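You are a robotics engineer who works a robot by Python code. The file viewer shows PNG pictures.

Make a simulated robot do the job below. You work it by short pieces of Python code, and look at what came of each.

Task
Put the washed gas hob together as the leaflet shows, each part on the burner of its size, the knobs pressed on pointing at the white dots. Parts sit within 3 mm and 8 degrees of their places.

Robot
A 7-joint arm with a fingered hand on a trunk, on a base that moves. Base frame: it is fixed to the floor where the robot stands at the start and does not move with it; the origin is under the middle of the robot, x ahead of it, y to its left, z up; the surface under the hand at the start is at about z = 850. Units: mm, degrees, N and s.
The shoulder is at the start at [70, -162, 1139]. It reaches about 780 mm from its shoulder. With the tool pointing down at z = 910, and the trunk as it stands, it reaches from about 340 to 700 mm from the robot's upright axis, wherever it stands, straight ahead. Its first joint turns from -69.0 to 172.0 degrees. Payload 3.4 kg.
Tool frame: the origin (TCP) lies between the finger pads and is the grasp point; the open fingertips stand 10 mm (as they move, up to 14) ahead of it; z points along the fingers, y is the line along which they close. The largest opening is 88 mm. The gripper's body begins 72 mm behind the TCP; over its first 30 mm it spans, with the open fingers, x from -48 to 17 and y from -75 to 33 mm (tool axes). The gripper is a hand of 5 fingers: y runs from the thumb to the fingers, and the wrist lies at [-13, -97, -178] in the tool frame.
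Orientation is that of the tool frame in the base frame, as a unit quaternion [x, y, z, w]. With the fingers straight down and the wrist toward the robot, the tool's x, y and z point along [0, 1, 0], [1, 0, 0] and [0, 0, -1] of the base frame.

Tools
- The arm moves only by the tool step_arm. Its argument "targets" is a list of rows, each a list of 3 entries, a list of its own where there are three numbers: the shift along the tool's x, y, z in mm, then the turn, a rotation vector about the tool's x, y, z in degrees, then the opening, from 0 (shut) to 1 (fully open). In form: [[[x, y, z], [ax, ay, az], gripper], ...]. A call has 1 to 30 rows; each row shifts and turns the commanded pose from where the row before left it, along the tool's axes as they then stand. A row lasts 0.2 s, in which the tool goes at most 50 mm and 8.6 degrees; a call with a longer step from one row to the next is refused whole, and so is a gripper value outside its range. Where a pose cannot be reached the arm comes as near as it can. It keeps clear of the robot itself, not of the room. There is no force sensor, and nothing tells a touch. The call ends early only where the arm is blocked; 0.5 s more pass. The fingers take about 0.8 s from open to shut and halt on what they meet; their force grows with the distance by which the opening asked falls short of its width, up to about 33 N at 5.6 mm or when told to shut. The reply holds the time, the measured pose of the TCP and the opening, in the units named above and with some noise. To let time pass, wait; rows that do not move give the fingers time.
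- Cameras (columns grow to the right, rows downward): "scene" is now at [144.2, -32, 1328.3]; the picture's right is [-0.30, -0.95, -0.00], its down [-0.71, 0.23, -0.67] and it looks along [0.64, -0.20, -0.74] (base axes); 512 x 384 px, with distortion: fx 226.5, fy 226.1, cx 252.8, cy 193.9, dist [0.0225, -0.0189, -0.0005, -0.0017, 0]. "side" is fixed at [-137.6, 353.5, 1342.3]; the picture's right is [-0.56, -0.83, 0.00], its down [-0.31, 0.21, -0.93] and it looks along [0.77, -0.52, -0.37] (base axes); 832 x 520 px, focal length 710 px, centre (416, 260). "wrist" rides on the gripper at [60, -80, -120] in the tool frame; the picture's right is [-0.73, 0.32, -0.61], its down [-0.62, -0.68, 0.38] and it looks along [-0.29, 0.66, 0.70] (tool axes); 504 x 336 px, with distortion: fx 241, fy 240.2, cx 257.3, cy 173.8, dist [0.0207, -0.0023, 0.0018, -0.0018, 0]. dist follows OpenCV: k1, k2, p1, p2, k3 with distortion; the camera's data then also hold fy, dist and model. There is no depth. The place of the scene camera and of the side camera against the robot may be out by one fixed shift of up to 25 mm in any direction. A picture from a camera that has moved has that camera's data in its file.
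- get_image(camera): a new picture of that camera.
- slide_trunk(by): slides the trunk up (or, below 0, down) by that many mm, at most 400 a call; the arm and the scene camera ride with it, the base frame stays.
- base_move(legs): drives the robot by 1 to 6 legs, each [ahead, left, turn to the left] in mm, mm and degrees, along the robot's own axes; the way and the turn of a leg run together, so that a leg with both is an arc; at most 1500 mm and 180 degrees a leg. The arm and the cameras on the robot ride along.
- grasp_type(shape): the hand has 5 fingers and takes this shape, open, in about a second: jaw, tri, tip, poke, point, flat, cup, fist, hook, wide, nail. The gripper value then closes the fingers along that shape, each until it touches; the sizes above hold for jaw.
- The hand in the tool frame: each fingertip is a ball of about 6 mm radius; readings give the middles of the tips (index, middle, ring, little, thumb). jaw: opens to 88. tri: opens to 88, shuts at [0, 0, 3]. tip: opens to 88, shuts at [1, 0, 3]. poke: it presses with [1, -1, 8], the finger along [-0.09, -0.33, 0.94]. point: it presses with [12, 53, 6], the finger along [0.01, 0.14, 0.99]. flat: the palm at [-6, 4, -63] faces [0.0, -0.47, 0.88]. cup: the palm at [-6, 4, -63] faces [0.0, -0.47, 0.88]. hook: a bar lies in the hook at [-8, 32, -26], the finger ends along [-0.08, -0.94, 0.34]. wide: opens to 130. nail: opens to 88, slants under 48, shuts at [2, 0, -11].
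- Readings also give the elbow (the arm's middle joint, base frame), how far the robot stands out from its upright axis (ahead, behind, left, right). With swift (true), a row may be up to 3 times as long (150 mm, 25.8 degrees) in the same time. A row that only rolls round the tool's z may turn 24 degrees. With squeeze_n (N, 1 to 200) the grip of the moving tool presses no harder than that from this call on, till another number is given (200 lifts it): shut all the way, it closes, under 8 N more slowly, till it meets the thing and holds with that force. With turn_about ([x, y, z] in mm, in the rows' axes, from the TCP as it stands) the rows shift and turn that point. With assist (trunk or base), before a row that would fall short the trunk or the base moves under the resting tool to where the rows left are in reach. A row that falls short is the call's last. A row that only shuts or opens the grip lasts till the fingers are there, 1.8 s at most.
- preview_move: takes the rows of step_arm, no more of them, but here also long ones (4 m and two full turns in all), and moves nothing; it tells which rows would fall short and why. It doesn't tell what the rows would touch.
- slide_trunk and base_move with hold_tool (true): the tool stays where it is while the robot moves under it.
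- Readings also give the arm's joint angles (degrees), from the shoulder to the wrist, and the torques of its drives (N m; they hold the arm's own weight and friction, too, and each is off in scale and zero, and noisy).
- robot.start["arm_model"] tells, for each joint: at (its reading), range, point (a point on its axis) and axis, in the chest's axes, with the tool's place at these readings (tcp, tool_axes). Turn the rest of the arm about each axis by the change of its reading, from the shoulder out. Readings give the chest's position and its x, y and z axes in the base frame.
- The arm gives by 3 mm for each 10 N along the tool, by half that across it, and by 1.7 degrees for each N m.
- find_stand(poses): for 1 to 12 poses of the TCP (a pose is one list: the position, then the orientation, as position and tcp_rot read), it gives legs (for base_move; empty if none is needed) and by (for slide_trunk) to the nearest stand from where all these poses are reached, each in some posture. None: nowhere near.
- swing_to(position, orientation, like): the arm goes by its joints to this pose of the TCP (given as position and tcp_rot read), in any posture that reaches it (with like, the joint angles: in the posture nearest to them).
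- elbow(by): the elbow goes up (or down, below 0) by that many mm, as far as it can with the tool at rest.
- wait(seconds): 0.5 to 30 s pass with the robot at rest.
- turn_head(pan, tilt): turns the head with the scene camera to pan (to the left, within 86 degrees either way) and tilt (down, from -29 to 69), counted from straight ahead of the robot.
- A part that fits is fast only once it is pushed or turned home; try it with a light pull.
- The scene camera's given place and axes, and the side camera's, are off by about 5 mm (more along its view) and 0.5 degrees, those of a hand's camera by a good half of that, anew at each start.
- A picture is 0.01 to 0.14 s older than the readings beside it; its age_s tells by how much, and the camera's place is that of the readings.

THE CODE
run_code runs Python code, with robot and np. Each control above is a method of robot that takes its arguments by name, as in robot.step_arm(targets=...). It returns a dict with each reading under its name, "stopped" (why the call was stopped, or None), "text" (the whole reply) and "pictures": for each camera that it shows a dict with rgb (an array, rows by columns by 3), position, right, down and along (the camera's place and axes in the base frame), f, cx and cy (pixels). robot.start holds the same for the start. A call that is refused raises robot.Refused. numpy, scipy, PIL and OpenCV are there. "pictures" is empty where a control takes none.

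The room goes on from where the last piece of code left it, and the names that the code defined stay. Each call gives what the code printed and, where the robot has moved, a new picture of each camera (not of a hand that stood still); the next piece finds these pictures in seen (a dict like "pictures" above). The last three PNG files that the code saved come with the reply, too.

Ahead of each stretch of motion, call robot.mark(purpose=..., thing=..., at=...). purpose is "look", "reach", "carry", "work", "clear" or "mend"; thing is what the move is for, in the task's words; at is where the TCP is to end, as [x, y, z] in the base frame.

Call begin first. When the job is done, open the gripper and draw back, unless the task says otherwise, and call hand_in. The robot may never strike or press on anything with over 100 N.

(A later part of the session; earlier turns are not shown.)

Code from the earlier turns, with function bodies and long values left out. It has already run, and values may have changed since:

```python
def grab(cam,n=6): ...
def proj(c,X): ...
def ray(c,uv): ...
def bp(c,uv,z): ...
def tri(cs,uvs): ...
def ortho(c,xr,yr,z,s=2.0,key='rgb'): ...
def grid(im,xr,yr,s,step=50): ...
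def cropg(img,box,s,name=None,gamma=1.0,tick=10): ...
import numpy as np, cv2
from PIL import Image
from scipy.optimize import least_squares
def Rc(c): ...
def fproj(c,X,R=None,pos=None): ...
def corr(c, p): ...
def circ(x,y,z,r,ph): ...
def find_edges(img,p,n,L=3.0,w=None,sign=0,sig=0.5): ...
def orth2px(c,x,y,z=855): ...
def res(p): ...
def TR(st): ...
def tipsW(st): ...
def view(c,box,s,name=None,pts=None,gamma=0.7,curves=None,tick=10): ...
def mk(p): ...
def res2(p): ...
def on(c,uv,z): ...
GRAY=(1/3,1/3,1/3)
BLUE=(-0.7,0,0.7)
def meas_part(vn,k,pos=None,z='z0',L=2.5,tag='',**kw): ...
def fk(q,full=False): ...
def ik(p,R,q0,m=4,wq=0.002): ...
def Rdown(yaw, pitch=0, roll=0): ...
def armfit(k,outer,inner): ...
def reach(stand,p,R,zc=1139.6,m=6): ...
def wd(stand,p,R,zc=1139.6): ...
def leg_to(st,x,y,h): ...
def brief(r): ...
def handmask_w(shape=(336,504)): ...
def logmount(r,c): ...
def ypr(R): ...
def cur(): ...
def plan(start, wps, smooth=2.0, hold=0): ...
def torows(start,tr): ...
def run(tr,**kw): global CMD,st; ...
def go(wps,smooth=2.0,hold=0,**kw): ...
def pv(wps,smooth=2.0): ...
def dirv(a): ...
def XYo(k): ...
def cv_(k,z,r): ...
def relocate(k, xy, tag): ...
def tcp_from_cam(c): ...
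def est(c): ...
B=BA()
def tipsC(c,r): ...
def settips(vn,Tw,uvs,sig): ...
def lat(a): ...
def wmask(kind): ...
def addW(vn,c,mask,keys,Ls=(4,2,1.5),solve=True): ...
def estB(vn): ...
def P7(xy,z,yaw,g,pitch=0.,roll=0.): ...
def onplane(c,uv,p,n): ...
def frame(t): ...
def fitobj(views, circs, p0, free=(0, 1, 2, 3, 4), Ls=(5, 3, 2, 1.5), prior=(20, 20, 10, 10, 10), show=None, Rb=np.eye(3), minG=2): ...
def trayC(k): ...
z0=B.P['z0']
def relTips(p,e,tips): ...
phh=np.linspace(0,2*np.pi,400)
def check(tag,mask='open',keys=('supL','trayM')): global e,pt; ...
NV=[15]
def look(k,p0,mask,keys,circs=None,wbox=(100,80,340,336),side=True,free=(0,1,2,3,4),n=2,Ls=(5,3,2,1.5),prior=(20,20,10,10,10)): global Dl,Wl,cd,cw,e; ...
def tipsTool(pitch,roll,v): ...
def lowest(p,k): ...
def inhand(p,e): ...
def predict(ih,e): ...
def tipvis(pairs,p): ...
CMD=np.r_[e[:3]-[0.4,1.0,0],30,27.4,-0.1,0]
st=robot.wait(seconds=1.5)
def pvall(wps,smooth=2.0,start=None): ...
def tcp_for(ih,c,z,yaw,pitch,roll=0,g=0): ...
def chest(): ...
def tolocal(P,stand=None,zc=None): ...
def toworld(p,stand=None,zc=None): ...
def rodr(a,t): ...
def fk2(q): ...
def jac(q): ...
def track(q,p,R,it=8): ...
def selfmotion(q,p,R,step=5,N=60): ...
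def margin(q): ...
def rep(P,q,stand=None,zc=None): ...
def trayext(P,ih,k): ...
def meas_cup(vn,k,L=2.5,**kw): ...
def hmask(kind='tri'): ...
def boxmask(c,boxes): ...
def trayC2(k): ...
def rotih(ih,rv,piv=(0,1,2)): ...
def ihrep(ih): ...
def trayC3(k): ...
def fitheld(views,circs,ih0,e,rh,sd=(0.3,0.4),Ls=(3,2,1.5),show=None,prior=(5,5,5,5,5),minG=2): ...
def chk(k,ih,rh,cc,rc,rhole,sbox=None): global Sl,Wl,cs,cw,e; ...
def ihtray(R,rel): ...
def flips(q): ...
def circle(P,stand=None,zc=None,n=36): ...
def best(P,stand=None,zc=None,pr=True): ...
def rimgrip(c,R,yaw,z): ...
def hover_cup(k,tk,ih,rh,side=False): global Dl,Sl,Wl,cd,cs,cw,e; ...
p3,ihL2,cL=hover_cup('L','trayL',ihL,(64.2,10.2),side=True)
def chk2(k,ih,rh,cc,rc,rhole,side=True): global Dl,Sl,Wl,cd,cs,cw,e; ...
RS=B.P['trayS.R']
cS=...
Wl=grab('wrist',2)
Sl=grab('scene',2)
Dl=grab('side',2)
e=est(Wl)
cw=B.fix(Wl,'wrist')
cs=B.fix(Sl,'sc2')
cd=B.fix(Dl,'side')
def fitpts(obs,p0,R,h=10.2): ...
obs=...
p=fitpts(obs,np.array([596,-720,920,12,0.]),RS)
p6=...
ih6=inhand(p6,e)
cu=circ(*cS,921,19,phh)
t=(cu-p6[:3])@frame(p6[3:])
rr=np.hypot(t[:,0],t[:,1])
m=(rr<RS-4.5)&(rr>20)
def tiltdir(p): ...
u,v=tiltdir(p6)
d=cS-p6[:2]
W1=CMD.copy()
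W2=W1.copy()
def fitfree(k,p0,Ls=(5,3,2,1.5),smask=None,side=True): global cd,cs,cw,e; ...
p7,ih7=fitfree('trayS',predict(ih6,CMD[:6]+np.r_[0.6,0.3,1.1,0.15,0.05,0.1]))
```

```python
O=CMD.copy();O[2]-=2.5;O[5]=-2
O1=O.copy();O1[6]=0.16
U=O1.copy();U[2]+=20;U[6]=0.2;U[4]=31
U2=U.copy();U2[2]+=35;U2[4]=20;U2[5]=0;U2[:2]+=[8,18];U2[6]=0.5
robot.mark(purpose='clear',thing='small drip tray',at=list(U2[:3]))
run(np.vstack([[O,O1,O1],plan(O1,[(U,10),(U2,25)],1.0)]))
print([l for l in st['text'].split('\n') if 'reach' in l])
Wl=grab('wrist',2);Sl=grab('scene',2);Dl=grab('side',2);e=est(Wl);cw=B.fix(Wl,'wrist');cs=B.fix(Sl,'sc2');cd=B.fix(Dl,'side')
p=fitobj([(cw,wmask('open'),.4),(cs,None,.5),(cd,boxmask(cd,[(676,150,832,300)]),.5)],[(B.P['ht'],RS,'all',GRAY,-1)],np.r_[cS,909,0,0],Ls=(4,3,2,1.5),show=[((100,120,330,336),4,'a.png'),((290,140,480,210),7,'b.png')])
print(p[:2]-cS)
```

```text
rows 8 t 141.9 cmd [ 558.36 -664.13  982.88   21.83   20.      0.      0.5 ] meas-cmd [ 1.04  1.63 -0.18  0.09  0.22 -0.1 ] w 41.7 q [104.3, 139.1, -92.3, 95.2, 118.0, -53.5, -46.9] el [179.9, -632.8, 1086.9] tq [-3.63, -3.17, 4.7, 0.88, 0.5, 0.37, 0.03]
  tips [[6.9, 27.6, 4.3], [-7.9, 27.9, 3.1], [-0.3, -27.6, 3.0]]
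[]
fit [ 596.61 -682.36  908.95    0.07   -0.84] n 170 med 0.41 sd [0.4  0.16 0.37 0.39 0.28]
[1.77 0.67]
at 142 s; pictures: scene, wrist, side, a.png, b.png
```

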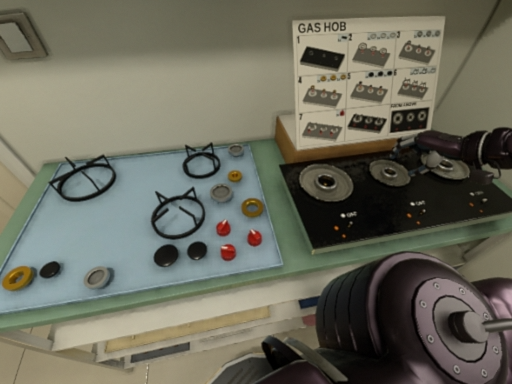

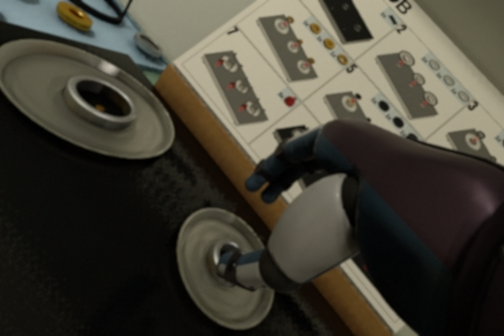

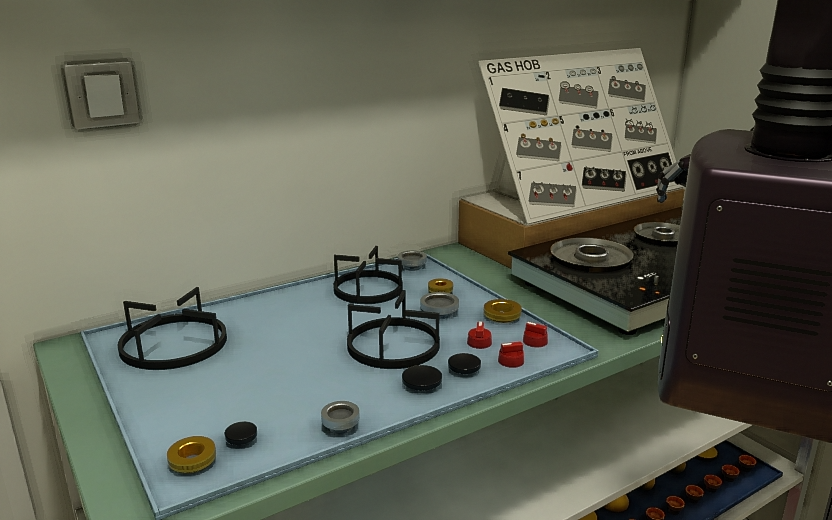

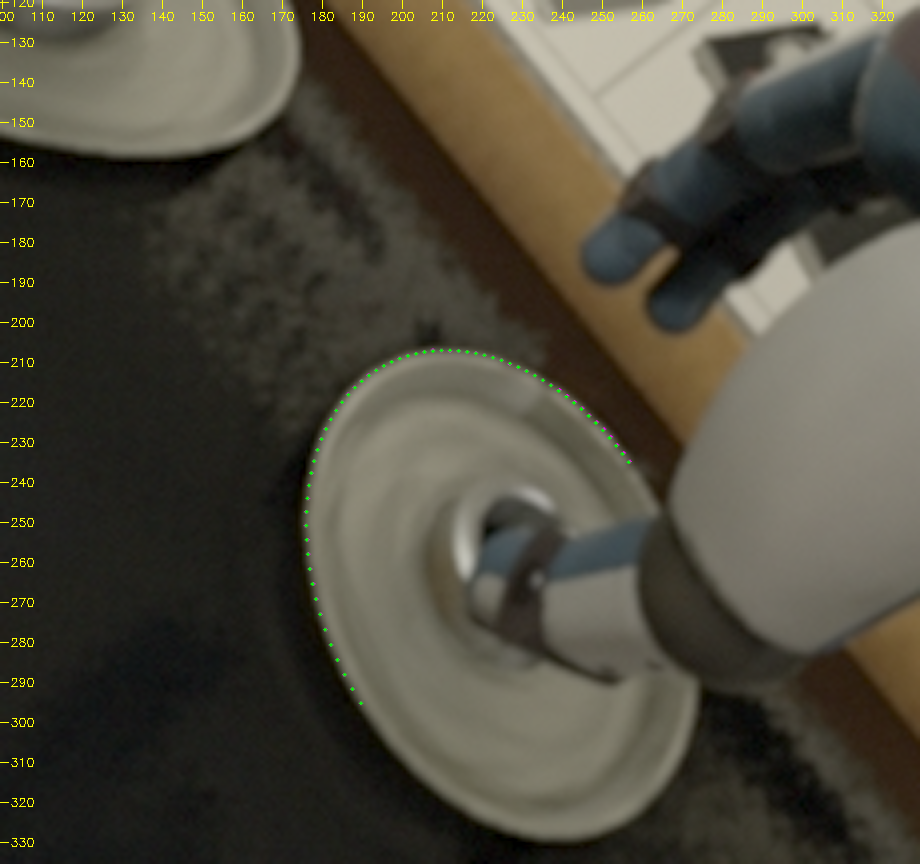

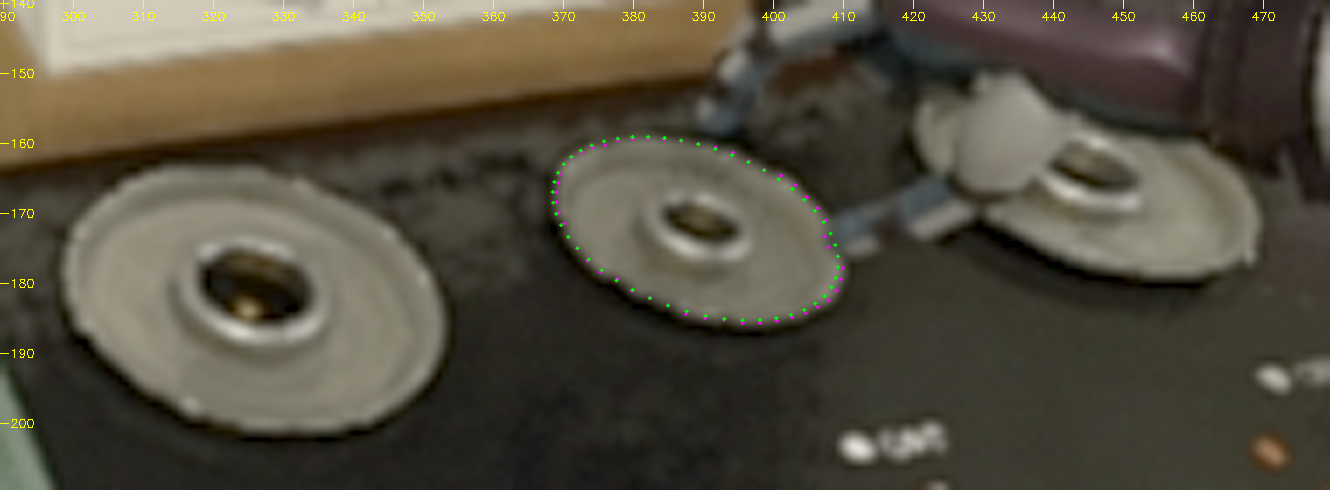

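```python
B.pp('base','hb','crown','hc','cap','hk','knob','hn','kn','sup','hs')
def XYk(k):return np.array([B.P[k+'.x'],B.P[k+'.y']])
def partC(k):
    R=B.P[k+'.R']
    if k.startswith('base'):return [(B.P['hb'],R,'far',BLUE,1),(B.P['hb'],B.P[k+'.r'],'near',GRAY,1)]
    if k.startswith('crown'):return [(B.P['hc'],R,'far',BLUE,1),(B.P['hc0'],R,'near',BLUE,1)]
    if k.startswith('cap'):return [(B.P['hk'],R,'far',GRAY,1),(B.P['hk0'],R,'near',GRAY,1)]
def short():return [l for l in st['text'].split('\n') if 'reach' in l or 'block' in l]
DEVM=np.array([0.4,1.0,1.8,0.05,0.1,0.1,0])   # measured minus commanded over the mat
k='baseL';c=XYk(k);g=(2*B.P[k+'.R']+15)/88
A=P7(c,z0+20+30,22,g)-DEVM
w=[(P7((600,-470),985,30,0.7,4),45),(P7(c+[-6,-25],955,24,g),42),(A,22)]
r=pvall(w)
if 'every row' in r['text']:
    robot.mark(purpose='reach',thing='large burner base',at=[*c,z0+20])
    go(w,smooth=2.0,squeeze_n=12)
    pb=look(k,np.r_[c,z0,0,0],'open',['supM','supS','crownS'],circs=partC(k),free=(0,1),wbox=(140,130,340,336),Ls=(4,2,1.5))
    print(pb[:2]-c)
```

```text
hb=22.3(0.1) hb0=9.0(3.0) hc=15.8(0.1) hc0=5.1(0.2) hk=12.9(0.1) hk0=7.0(0.1) hs=10.5(0.0) hn=15.9(0.3) hn2=26.0(3.0) baseL.x=657.6(0.3) baseL.y=-234.0(0.3) baseL.R=29.7(0.2) baseL.r=23.8(0.2) baseM.x=837.7(0.6) baseM.y=-303.7(0.4) baseM.R=25.3(0.3) baseM.r=19.0(0.3) baseS.x=477.3(0.3) baseS.y=37.5(0.3) baseS.R=22.1(0.0) baseS.r=15.8(0.0) crownL.x=594.7(0.3) crownL.y=-307.9(0.3) crownL.R=27.5(0.1) crownL.r=17.0(4.0) crownM.x=512.7(0.3) crownM.y=200.1(0.3) crownM.R=24.5(0.1) crownM.r=13.0(4.0) crownS.x=721.0(0.3) crownS.y=-282.2(0.3) crownS.R=19.0(0.1) crownS.r=9.0(4.0) capL.x=502.3(0.3) capL.y=-93.9(0.3) capL.R=25.5(0.1) capL.r=0.00(4.00) capM.x=499.9(0.3) capM.y=-160.8(0.3) capM.R=21.5(0.1) capM.r=0.00(4.00) capS.x=519.9(0.3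) capS.y=142.1(0.3) capS.R=17.5(0.0) capS.r=0.00(4.00) supL.x=793.9(0.3) supL.y=137.1(0.3) supL.R=73.7(0.1) supL.r=67.9(0.1) supM.x=611.5(0.3) supM.y=-119.7(0.2) supM.R=65.8(0.1) supM.r=60.0(0.1) supS.x=799.4(0.3) supS.y=-189.1(0.3) supS.R=57.6(0.1) supS.r=52.0(0.1) knob1.x=547.4(0.3) knob1.y=-225.2(0.3) knob1.R=16.2(0.2) knob1.r=0.00(4.00) knob2.x=482.7(0.3) knob2.y=-228.1(0.3) knob2.R=16.5(0.1) knob2.r=0.00(4.00) knob3.x=505.1(0.3) knob3.y=-293.8(0.3) knob3.R=16.3(0.2) knob3.r=0.00(4.00) kn.d=0.75(0.22)
15 rows; k 1 | every row is in reach
fingertips at the last pose, as now bent (base frame): [[680.0, -217.0, 900.0], [686.0, -230.0, 901.0], [660.0, -255.0, 951.0], [662.0, -264.0, 956.0], [631.0, -244.0, 901.0]]
rows 15 t 146.1 cmd [ 657.16 -234.95  903.74   21.95   -0.1    -0.1     0.85] meas-cmd [ 1.54  2.15  1.26  0.07  0.07 -0.06] w 75.7 q [68.8, 72.2, -77.3, 120.9, 47.9, -67.7, 63.5] el [493.2, -532.3, 1102.4] tq [7.95, 2.92, 4.64, 0.75, -0.29, 0.16, 0.07]
  tips [[6.6, 42.7, 3.7], [-7.2, 43.7, 2.6], [-0.3, -44.2, 3.0]]
W47 pose [ 657.89 -233.91  903.83   22.14    0.05   -0.08] dev [0.73 1.04 0.09 0.19 0.15 0.02] raw dev [-0.2   0.76  0.03  0.14  0.11  0.05]
fit [ 657.98 -234.41  855.54    0.      0.  ] n 117 med 0.46 sd [0.1  0.13]
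part in tool [-0.43 -0.15 48.29]
r,h: [(43.4, 44.6), (44.3, 45.7), (20.9, 96.0), (30.1, 99.9), (44.1, 45.3)]
[ 0.42 -0.46]
at 146 s; pictures: scene, wrist, side, a.png, b.png
```

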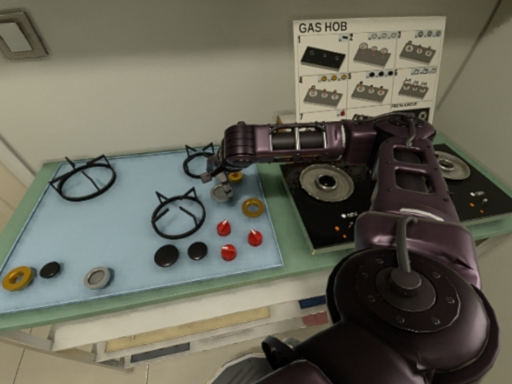

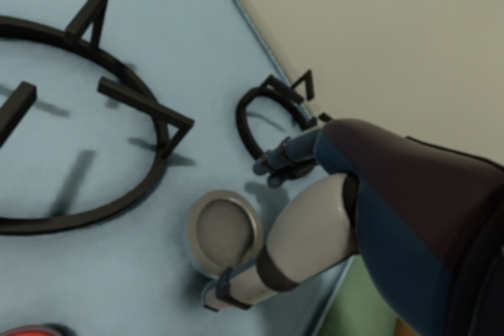

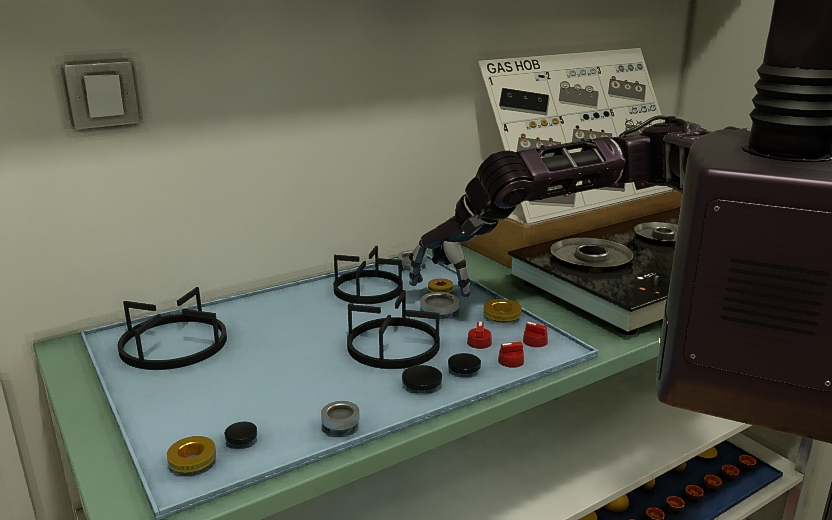

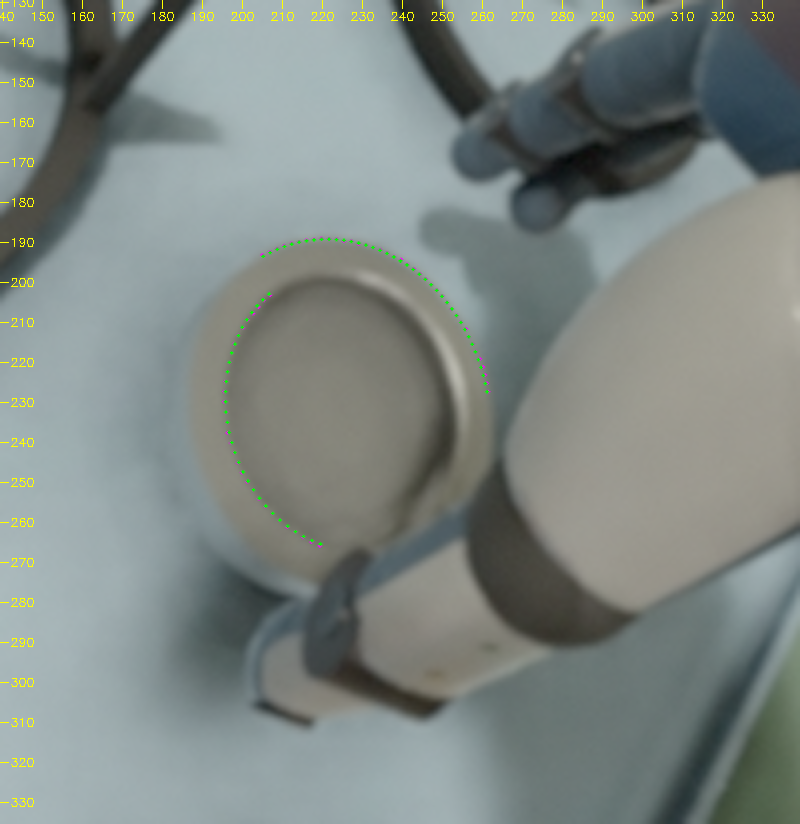

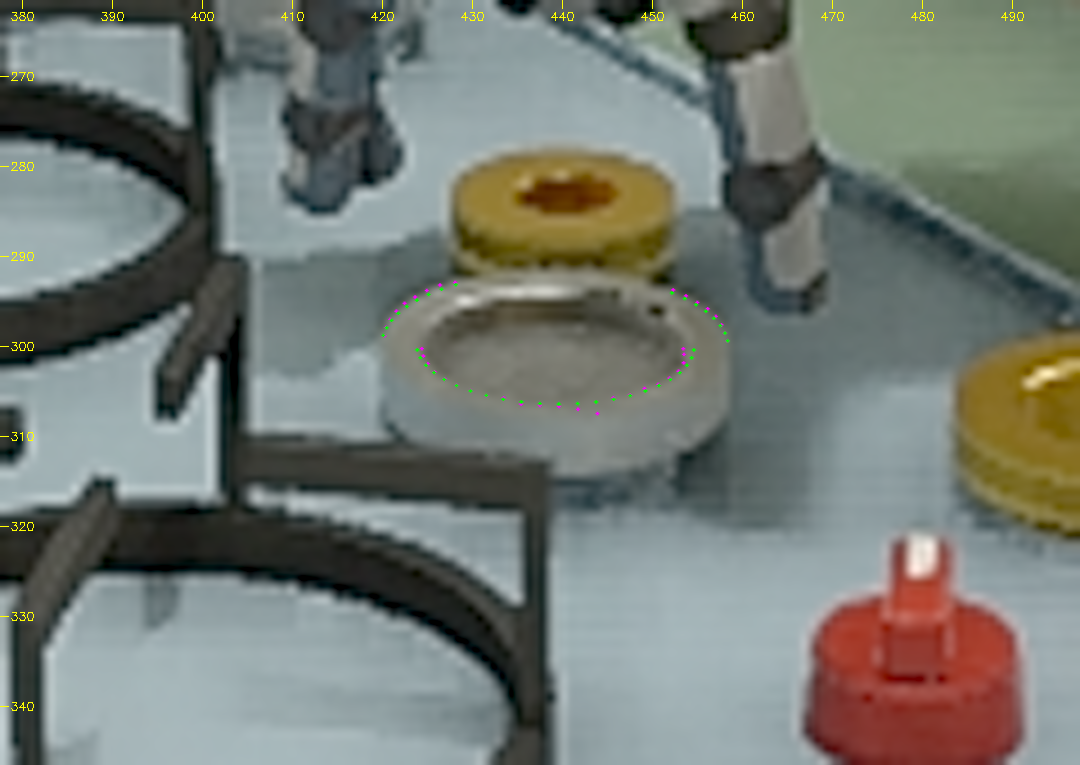

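```python
DEV=np.r_[e-CMD[:6],0]
G=P7(pb[:2],z0+19.5,22,g)-DEV
go([(G,12)],smooth=1.0)
G2=G.copy();G2[6]=0
run(np.array([G2]),squeeze_n=12)
def gmask(R):
    # hand mask for a three-finger grip on a round part of radius R (tool-space balls and links)
    m=np.zeros((336,504),np.uint8);c=B.fix(Wl,'wrist');ee=est(Wl);Rt=Rdown(*ee[3:6])
    def blob(pts,rad):
        for a,b,r0,r1 in zip(pts[:-1],pts[1:],rad[:-1],rad[1:]):
            for t in np.linspace(0,1,12):
                X=ee[:3]+Rt@(np.array(a)*(1-t)+np.array(b)*t);u=fproj(c,X)[0];d=(X-c['position'])@c['along']
                if u[0]>-900:cv2.circle(m,(int(u[0]),int(u[1])),int((r0*(1-t)+r1*t)*c['f']/d+2),1,-1)
    y=R+5.3
    blob([(7.4,y-0.8,3),(7.4,y+4,-16),(8,y+6,-38),(9,25,-70)],[6,8,9,13]);blob([(-7.4,y-0.8,3),(-7.4,y+4,-16),(-7,y+6,-38)],[6,8,9])
    blob([(0,-y,3),(1,-y-4,-16),(2,-y-3,-40),(3,-30,-75)],[7,9,12,18])
    cv2.fillPoly(m,[np.array([(300,130),(320,112),(504,115),(504,336),(380,336),(350,255),(300,270)])],1)
    return m>0
Wl=grab('wrist',2)
pb2=look(k,pb,gmask(29.7),['supM','supS','crownS'],circs=partC(k),free=(0,1),wbox=(140,110,340,320),Ls=(4,2,1.5))
ihb=inhand(pb2,e);ihrep(ihb)
```

```text
rows 4 t 147.4 cmd [ 657.25 -235.45  874.94   21.81   -0.15   -0.02    0.85] meas-cmd [ 1.25  1.95  1.46  0.2   0.12 -0.14] w 75.7 q [65.0, 71.5, -78.6, 119.3, 43.5, -64.3, 65.4] el [489.4, -528.9, 1094.4] tq [7.94, 2.86, 4.55, 0.99, -0.28, 0.16, 0.07]
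  tips [[6.6, 42.7, 3.7], [-7.2, 43.7, 2.6], [-0.3, -44.2, 3.0]]
rows 1 t 148.7 cmd [ 657.25 -235.45  874.94   21.81   -0.15   -0.02    0.  ] meas-cmd [ 1.15  1.85  1.66  0.2   0.12 -0.14] w 59.5 q [65.0, 71.5, -78.6, 119.3, 43.5, -64.4, 65.4] el [489.4, -528.9, 1094.4] tq [8.28, 2.69, 4.51, 1.15, -0.23, 0.13, 0.06]
  tips [[7.2, 34.3, 3.8], [-6.4, 33.7, 2.9], [0.2, -37.3, 2.6]]
W48 pose [ 658.26 -235.15  875.77   22.13    0.01   -0.04] dev [ 1.02  0.3   0.83  0.32  0.16 -0.02] raw dev [0.82 0.93 1.6  0.32 0.18 0.02]
fit [ 657.23 -234.6   855.54    0.      0.  ] n 94 med 0.83 sd [0.16 0.14]
part in tool [ 0.92 -0.74 20.24]
r,h: [(35.6, 16.4), (35.2, 17.3), (22.1, 67.9), (31.4, 71.9), (36.6, 17.6)]
in hand [ 0.9 -0.7 20.2] |v| 20.3 rel pitch 0.0 rel roll -0.0 TCP r,h 1.2 20.2
at 149 s; pictures: scene, wrist, side, a.png, b.png
```

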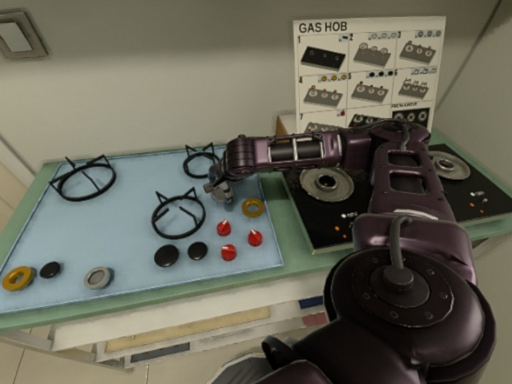

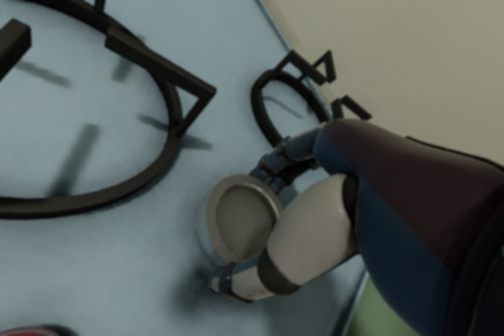

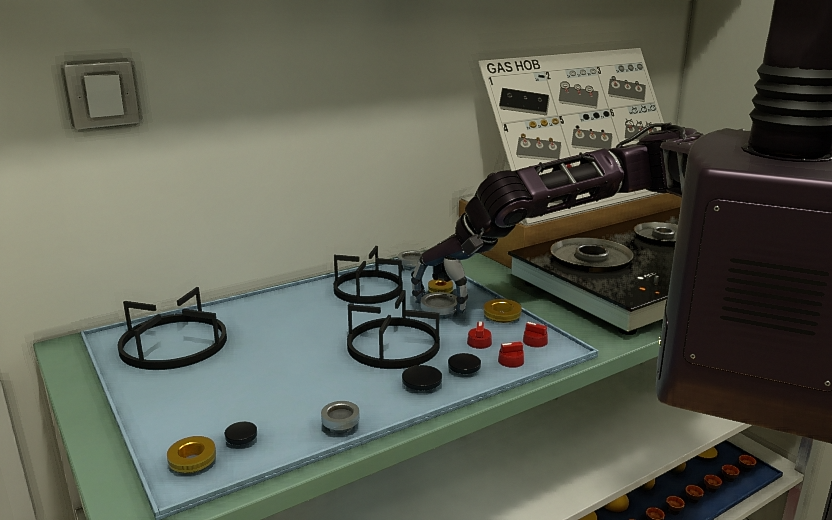

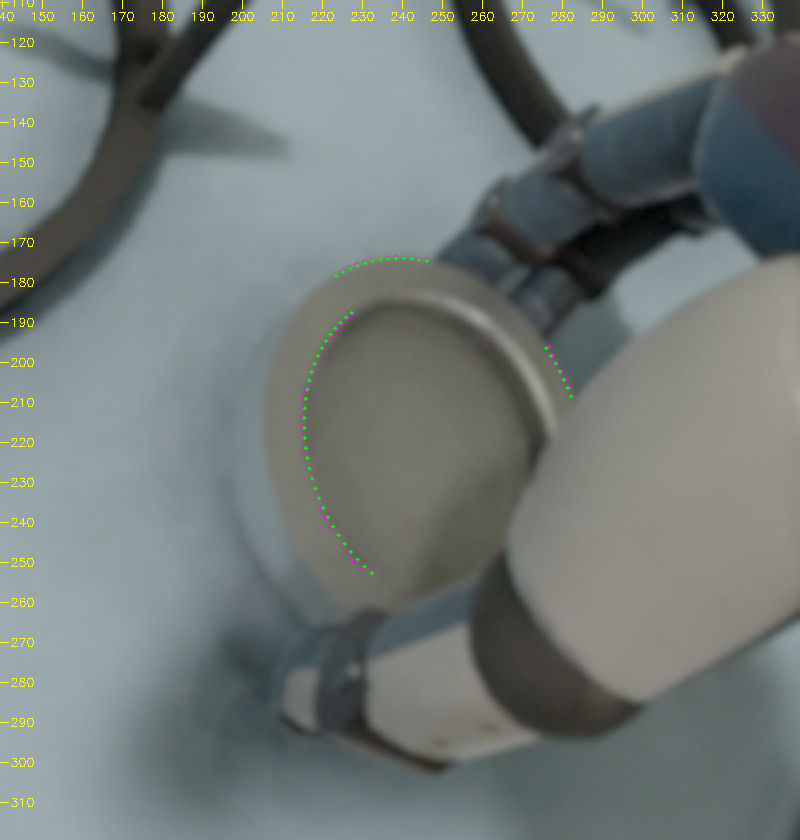

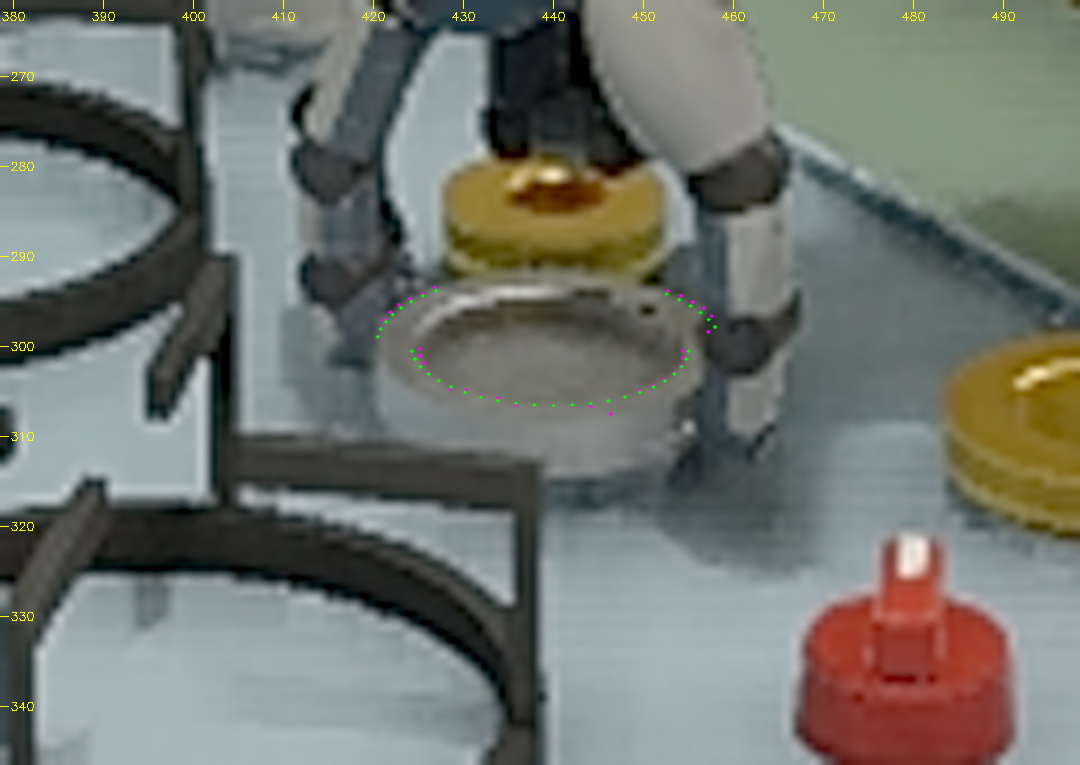

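```python
z0=B.P['z0']
pb2=fitobj([(cw,B.V['W48']['mask'],.4),(cd,None,.3)],partC(k),np.r_[pb2[:2],z0,0,0],free=(0,1),Ls=(2,1.5));ihb=inhand(pb2,e);ihrep(ihb)
Wg=Wl;MG=B.V['W48']['mask']
DEVH=np.array([0.8,0.6,-0.2,0.1,0.1,0,0])
ZC_=B.P['zc']
H=tcp_for(ihb,cL,ZC_+24,25,0,0)-DEVH
U=CMD.copy();U[2]=935
w=[(U,22),(P7((635,-340),972,24,0),40),(P7(cL+[3,25],972,25,0),40),(H,20)]
r=pvall(w)
robot.mark(purpose='carry',thing='large burner base',at=[*cL,ZC_-11+20])
if 'every row' in r['text']:
    go(w,smooth=2.0);print(short())
    Wl=grab('wrist',3);e=est(Wl);cw=B.fix(Wl,'wrist');print(e-CMD[:6])
    p=predict(ihb,e)
    cv=[circ(*cL,ZC_,27,phh),circ(*cL,ZC_,22,phh),p[:3]+circ(0,0,22.3,29.7,phh),p[:3]+circ(0,0,22.3,23.8,phh)]
    a=view(cw,(160,160,300,320),5,None,gamma=0.6,curves=cv);b=view(cw,(160,160,300,320),5,None,gamma=0.6)
    Image.fromarray(np.hstack([a,b])).save('a.png')
    Dl=grab('side',2);cd=B.fix(Dl,'side');u=fproj(cd,p[:3])[0].astype(int)
    cv2_=[circ(*cL,ZC_,27,phh),p[:3]+circ(0,0,0,21,phh),p[:3]+circ(0,0,22.3,29.7,phh),p[:3]+circ(0,0,11,29.7,phh)]
    a=view(cd,(u[0]-30,u[1]-30,u[0]+30,u[1]+35),12,None,gamma=0.6,curves=cv2_);b=view(cd,(u[0]-30,u[1]-30,u[0]+30,u[1]+35),12,None,gamma=0.6)
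    Image.fromarray(np.hstack([a,b])).save('b.png')
```

```text
fit [ 656.92 -234.59  855.95    0.      0.  ] n 93 med 0.74 sd [0.15 0.14]
in hand [ 1.  -1.  19.8] |v| 19.9 rel pitch 0.0 rel roll -0.0 TCP r,h 1.5 19.8
13 rows; k 1 | every row is in reach
fingertips at the last pose, as now bent (base frame): [[627.0, -482.0, 961.0], [633.0, -495.0, 962.0], [602.0, -524.0, 1012.0], [605.0, -533.0, 1017.0], [565.0, -518.0, 962.0]]
rows 13 t 152.5 cmd [ 598.28 -504.    964.83   24.9    -0.1     0.      0.  ] meas-cmd [-0.08  0.4  -0.63  0.01  0.04  0.1 ] w 52.7 q [75.9, 121.4, -82.2, 118.3, 92.8, -45.8, 2.8] el [272.3, -644.0, 1172.8] tq [-0.11, 1.74, 4.9, -0.19, 0.04, 0.57, 0.11]
  tips [[6.7, 31.9, 2.1], [-8.1, 32.3, 2.6], [0.2, -32.9, 3.2]]
[]
[ 1.19 -0.95 -0.94  0.07  0.14  0.07]
at 153 s; pictures: scene, wrist, side, a.png, b.png
```

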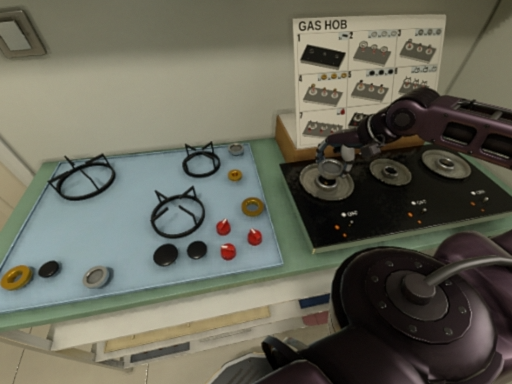

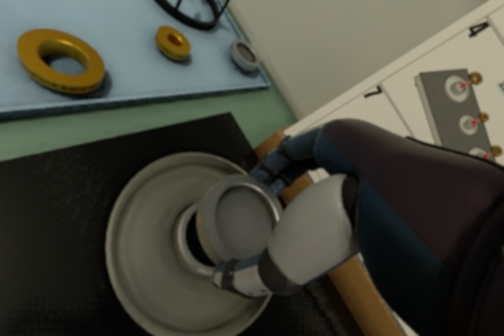

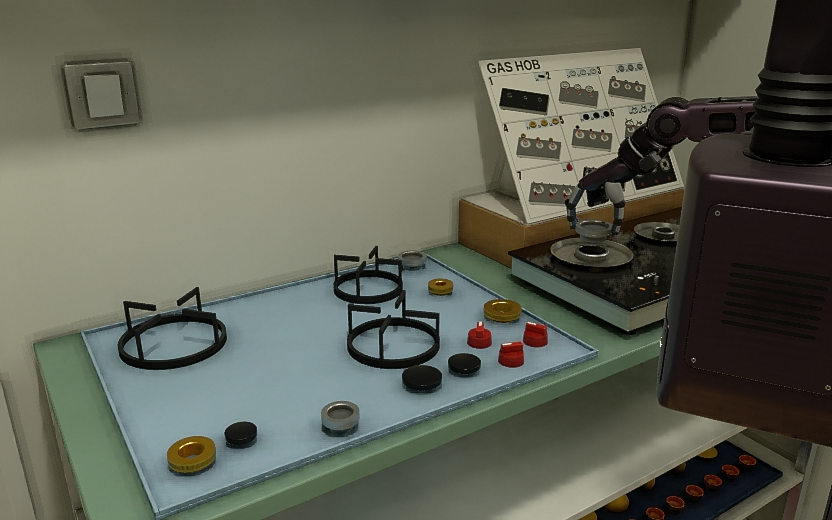

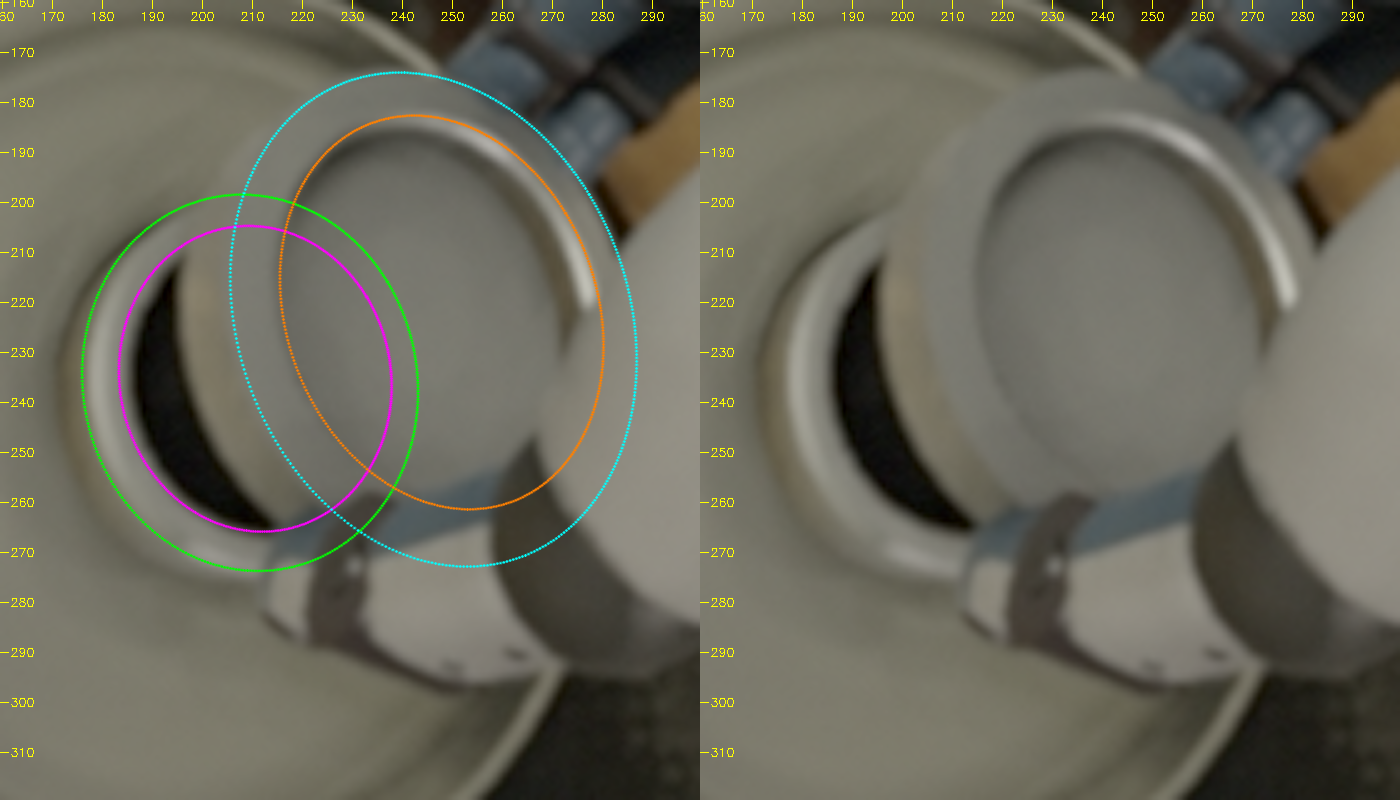

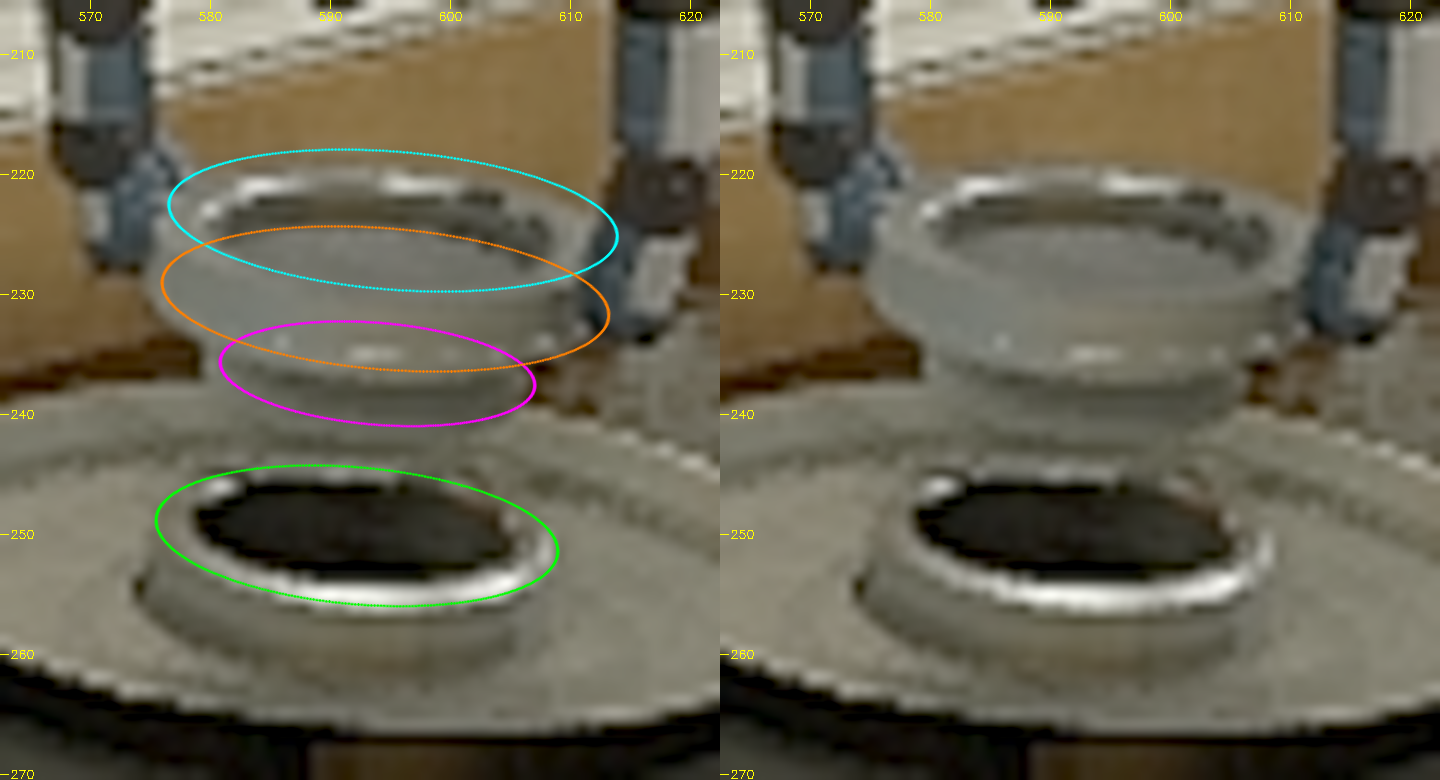

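```python
for kk,(xy) in (('L',(598.3,-503.5)),('S',(596,-682.5)),('M',(591.5,-852.8))):
    relocate('tray'+kk,xy,'mat');B.pr[f'tray{kk}.x']=(xy[0],1.5);B.pr[f'tray{kk}.y']=(xy[1],1.5)
B.add('zh',908.8,0.5);B.lin.append((['zc',(-1.,'zh')],12.0,0.3))
B.add('dRd',0.3,0.5)   # blur bias of a bright rim on the dark hob
def meas_hobtray(vn,kk,L=2.5,**kw):
    n='tray'+kk
    B.measure(vn,n+'.hob',[n+'.x',n+'.y',['zh','ht'],[n+'.R','dRd']],'all',L,w=GRAY,sign=-1,minG=4,**kw)
def discmask(c,p,zs,R,shape=(336,504),grow=2):
    m=np.zeros(shape,np.uint8);U=np.vstack([fproj(c,p[:3]+circ(0,0,z,R,phh)@frame(p[3:]).T) for z in zs]);U=U[U[:,0]>-900]
    cv2.fillConvexPoly(m,cv2.convexHull(U.round().astype(np.int32)),1)
    return cv2.dilate(m,np.ones((2*grow+1,2*grow+1),np.uint8))>0
tag='H%d'%NV[0];NV[0]+=1
p=predict(ihb,e);MG=gmask(28.5)
B.addview(tag,Wl,'wrist',0.6,0.08);B.V[tag]['mask']=MG|discmask(cw,p,(10,22.3),31.5)
for L in (3,2,1.5):
    meas_hobtray(tag,'L',L);B.measure(tag,'cupL.i2',['cupL.x','cupL.y',['zc',-0.5],'cupL.r'],'near',L,w=GRAY,sign=1,minG=5)
    for kk in ('crownL','crownS','baseM'):meas_part(tag,kk,L=L)
    B.solve(it=2,verbose=False)
B.pp('cupL','trayL.','zh','zc','dRd','v'+tag);cw=B.cam(tag);e=estB(tag);print(e-CMD[:6])
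B.show(tag,(0,20,300,336),4,'c.png')
# flange bottom height from the picture on the mat
c48=B.cam('W48')
for hb0 in (9,10,11,12):
    fitobj([(c48,B.V['W48']['mask'],.4)],partC(k)+[(hb0,29.7,'near',GRAY,0)],pb2,free=(0,1),Ls=(2,1.5))
def heldC(k):
    R=B.P[k+'.R']
    if k.startswith('base'):return [(B.P['hb'],R,'far',None,0),(B.P['hb'],B.P[k+'.r'],'near',GRAY,1),(10.5,R,'near',None,0)]
p2=fitobj([(cw,MG,.4),(cd,None,.4)],heldC(k),predict(ihb,e),Ls=(3,2,1.5),prior=(3,3,2,3,3),show=[((170,160,300,290),7,'a.png'),((565,210,625,245),16,'b.png')])
ih2=inhand(p2,e);ihrep(ih2);print(p2[:2]-XYk('cupL'))
```

```text
trayL.x=599.0(0.4) trayL.y=-502.1(0.4) trayL.R=66.7(0.1) trayL.r=27.4(0.0) zc=920.8(0.3) cupL.x=598.0(0.4) cupL.y=-503.1(0.3) cupL.R=27.4(0.1) cupL.r=21.4(0.1) zh=908.9(0.3) dRd=0.72(0.22) vH49.0=-0.71(0.33) vH49.1=-0.33(0.34) vH49.2=0.43(0.37) vH49.3=0.08(0.06) vH49.4=-0.00(0.06) vH49.5=-0.00(0.06)
[ 1.3  -0.11 -1.49  0.12  0.2   0.1 ]
fit [ 656.71 -234.79  855.95    0.      0.  ] n 78 med 0.79 sd [0.12 0.14]
fit [ 657.03 -234.76  855.95    0.      0.  ] n 78 med 0.91 sd [0.17 0.12]
fit [ 657.16 -234.68  855.95    0.      0.  ] n 80 med 0.98 sd [0.16 0.12]
fit [ 656.92 -234.69  855.95    0.      0.  ] n 82 med 0.61 sd [0.11 0.13]
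fit [ 599.73 -501.98  941.89    2.89   -1.64] n 145 med 1.03 sd [0.46 0.36 0.43 0.92 0.62]
in hand [ 1.8  1.  21.5] |v| 21.6 rel pitch -2.6 rel roll -1.8 TCP r,h 1.1 21.5
[1.73 1.14]
at 153 s; pictures: c.png, a.png, b.png
```

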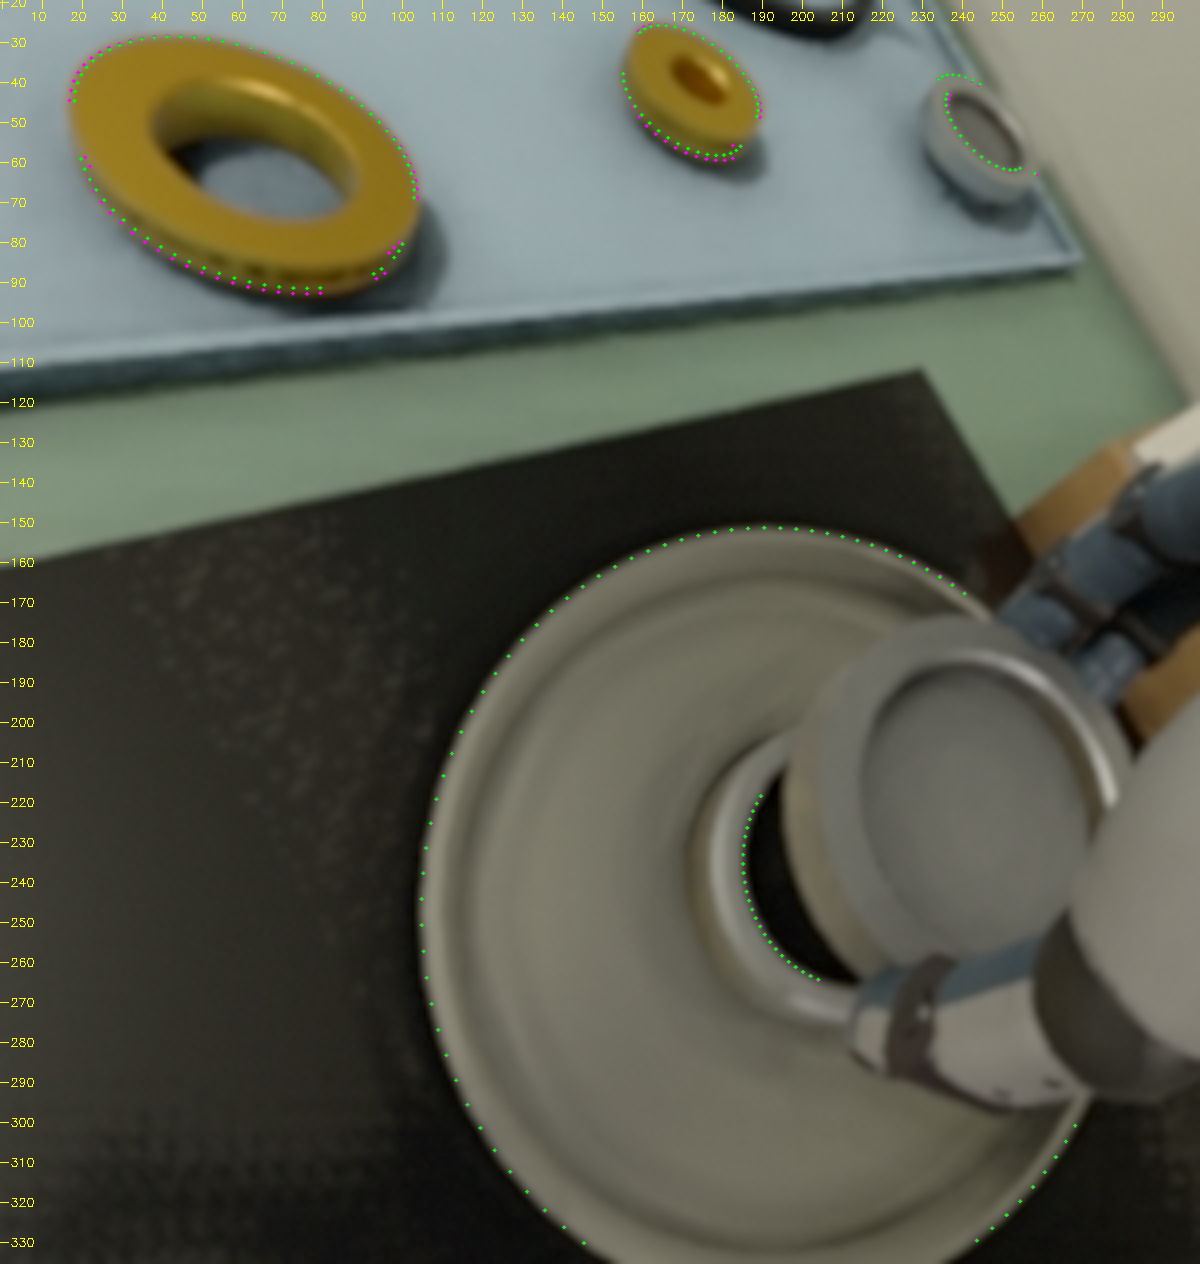

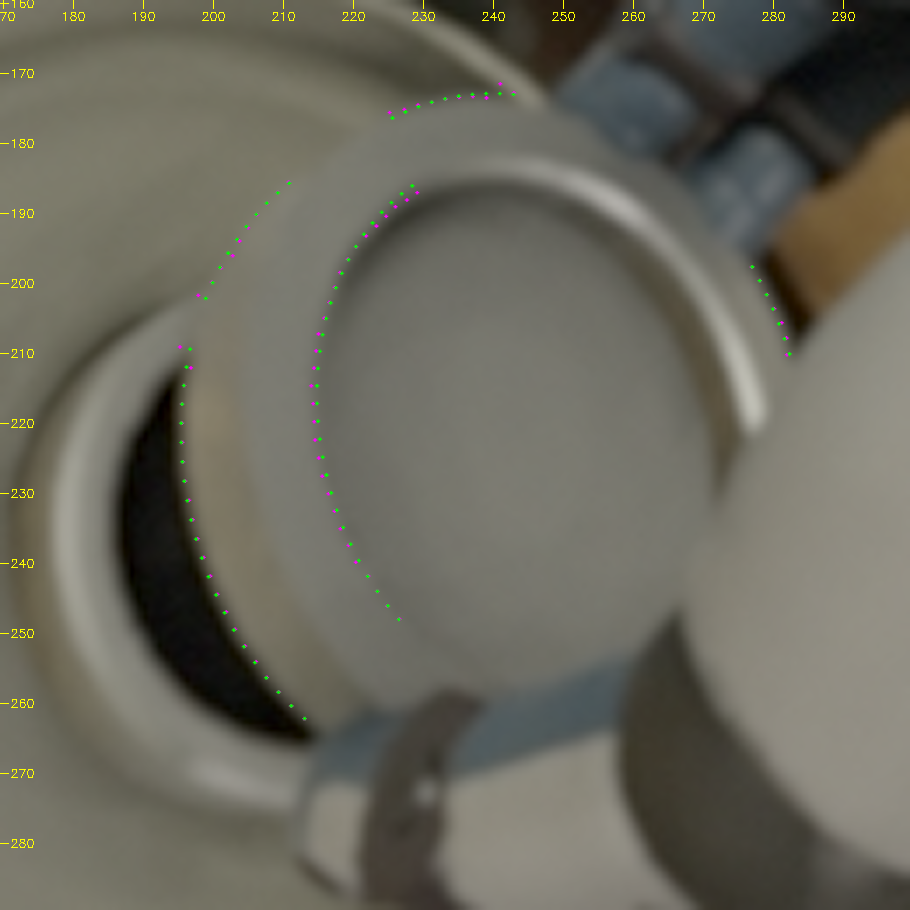

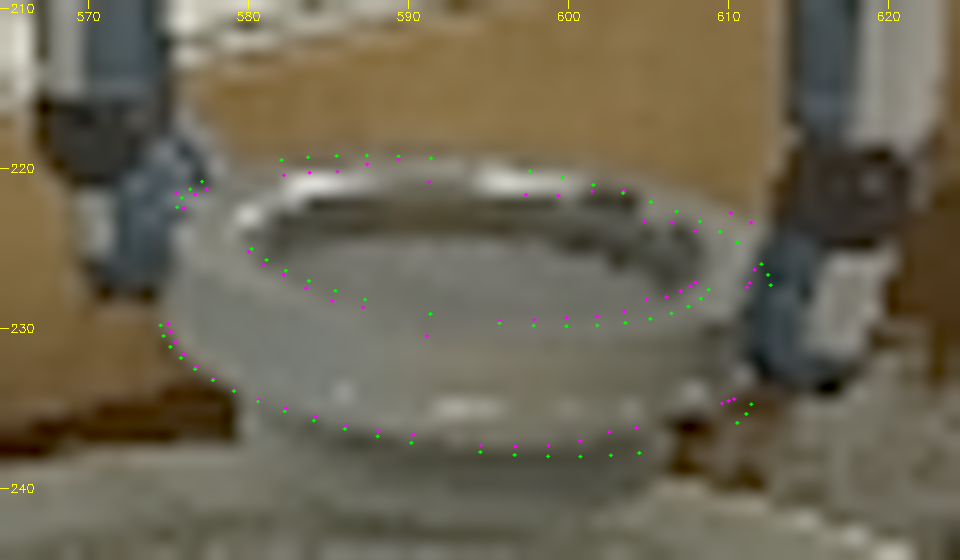

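```python
cL=XYk('cupL')
p2=fitobj([(cw,MG,.4)],heldC(k),predict(ihb,e),free=(0,1,2),Ls=(3,2,1.5),prior=(5,5,0.5,3,3));ih2=inhand(p2,e);ihrep(ih2);d=p2[:2]-cL;print(d)
H=CMD.copy();H[:2]-=0.7*d;H[2]-=p2[2]-(ZC_+3)
F=H.copy();F[2]-=3+11+0.5
go([(H,9),(F,4)],smooth=1.0)
def showside(c,circs,name='b.png',half=(32,25),sc=12):
    global Dl,cd
    Dl=grab('side',2);cd=B.fix(Dl,'side');u=fproj(cd,np.r_[c,930])[0].astype(int);box=(u[0]-half[0],u[1]-half[1],u[0]+half[0],u[1]+half[1])
    Image.fromarray(np.hstack([view(cd,box,sc,None,gamma=0.6,curves=circs),view(cd,box,sc,None,gamma=0.6)])).save(name)
Wl=grab('wrist',3);e=est(Wl);cw=B.fix(Wl,'wrist');print('dev',e-CMD[:6])
p3=fitobj([(cw,MG,.4)],heldC(k),predict(ih2,e),free=(0,1,2),Ls=(3,2,1.5),prior=(5,5,0.5,3,3),show=[((170,160,300,290),7,'a.png')]);ihrep(inhand(p3,e))
showside(cL,[circ(*cL,ZC_+11.3,29.7,phh),circ(*cL,ZC_,29.7,phh)])
```

```text
fit [ 598.26 -502.97  943.34    0.16   -0.03] n 85 med 0.78 sd [0.32 0.14 0.45]
in hand [ 1.5 -0.7 20. ] |v| 20.1 rel pitch 0.0 rel roll -0.0 TCP r,h 1.7 20.0
[0.26 0.14]
rows 7 t 154.2 cmd [ 598.1 -504.1  930.8   24.9   -0.1    0.     0. ] meas-cmd [0.6  2.   1.4  0.01 0.39 0.18] w 52.7 q [77.9, 120.3, -90.5, 118.0, 87.8, -40.3, 4.0] el [275.7, -643.8, 1167.0] tq [-1.38, 1.1, 2.83, 0.06, 0.09, -0.1, 0.05]
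  tips [[6.7, 31.9, 2.1], [-8.1, 32.3, 2.6], [0.2, -32.9, 3.2]]
dev [ 1.39 -1.27  0.91 -0.04  0.37  0.16]
fit [ 598.82 -504.42  911.62    0.29   -0.16] n 81 med 0.91 sd [0.33 0.17 0.44]
in hand [ 1.1 -0.3 20.1] |v| 20.1 rel pitch 0.0 rel roll -0.0 TCP r,h 1.1 20.1
at 154 s; pictures: scene, wrist, side, a.png, b.png
```

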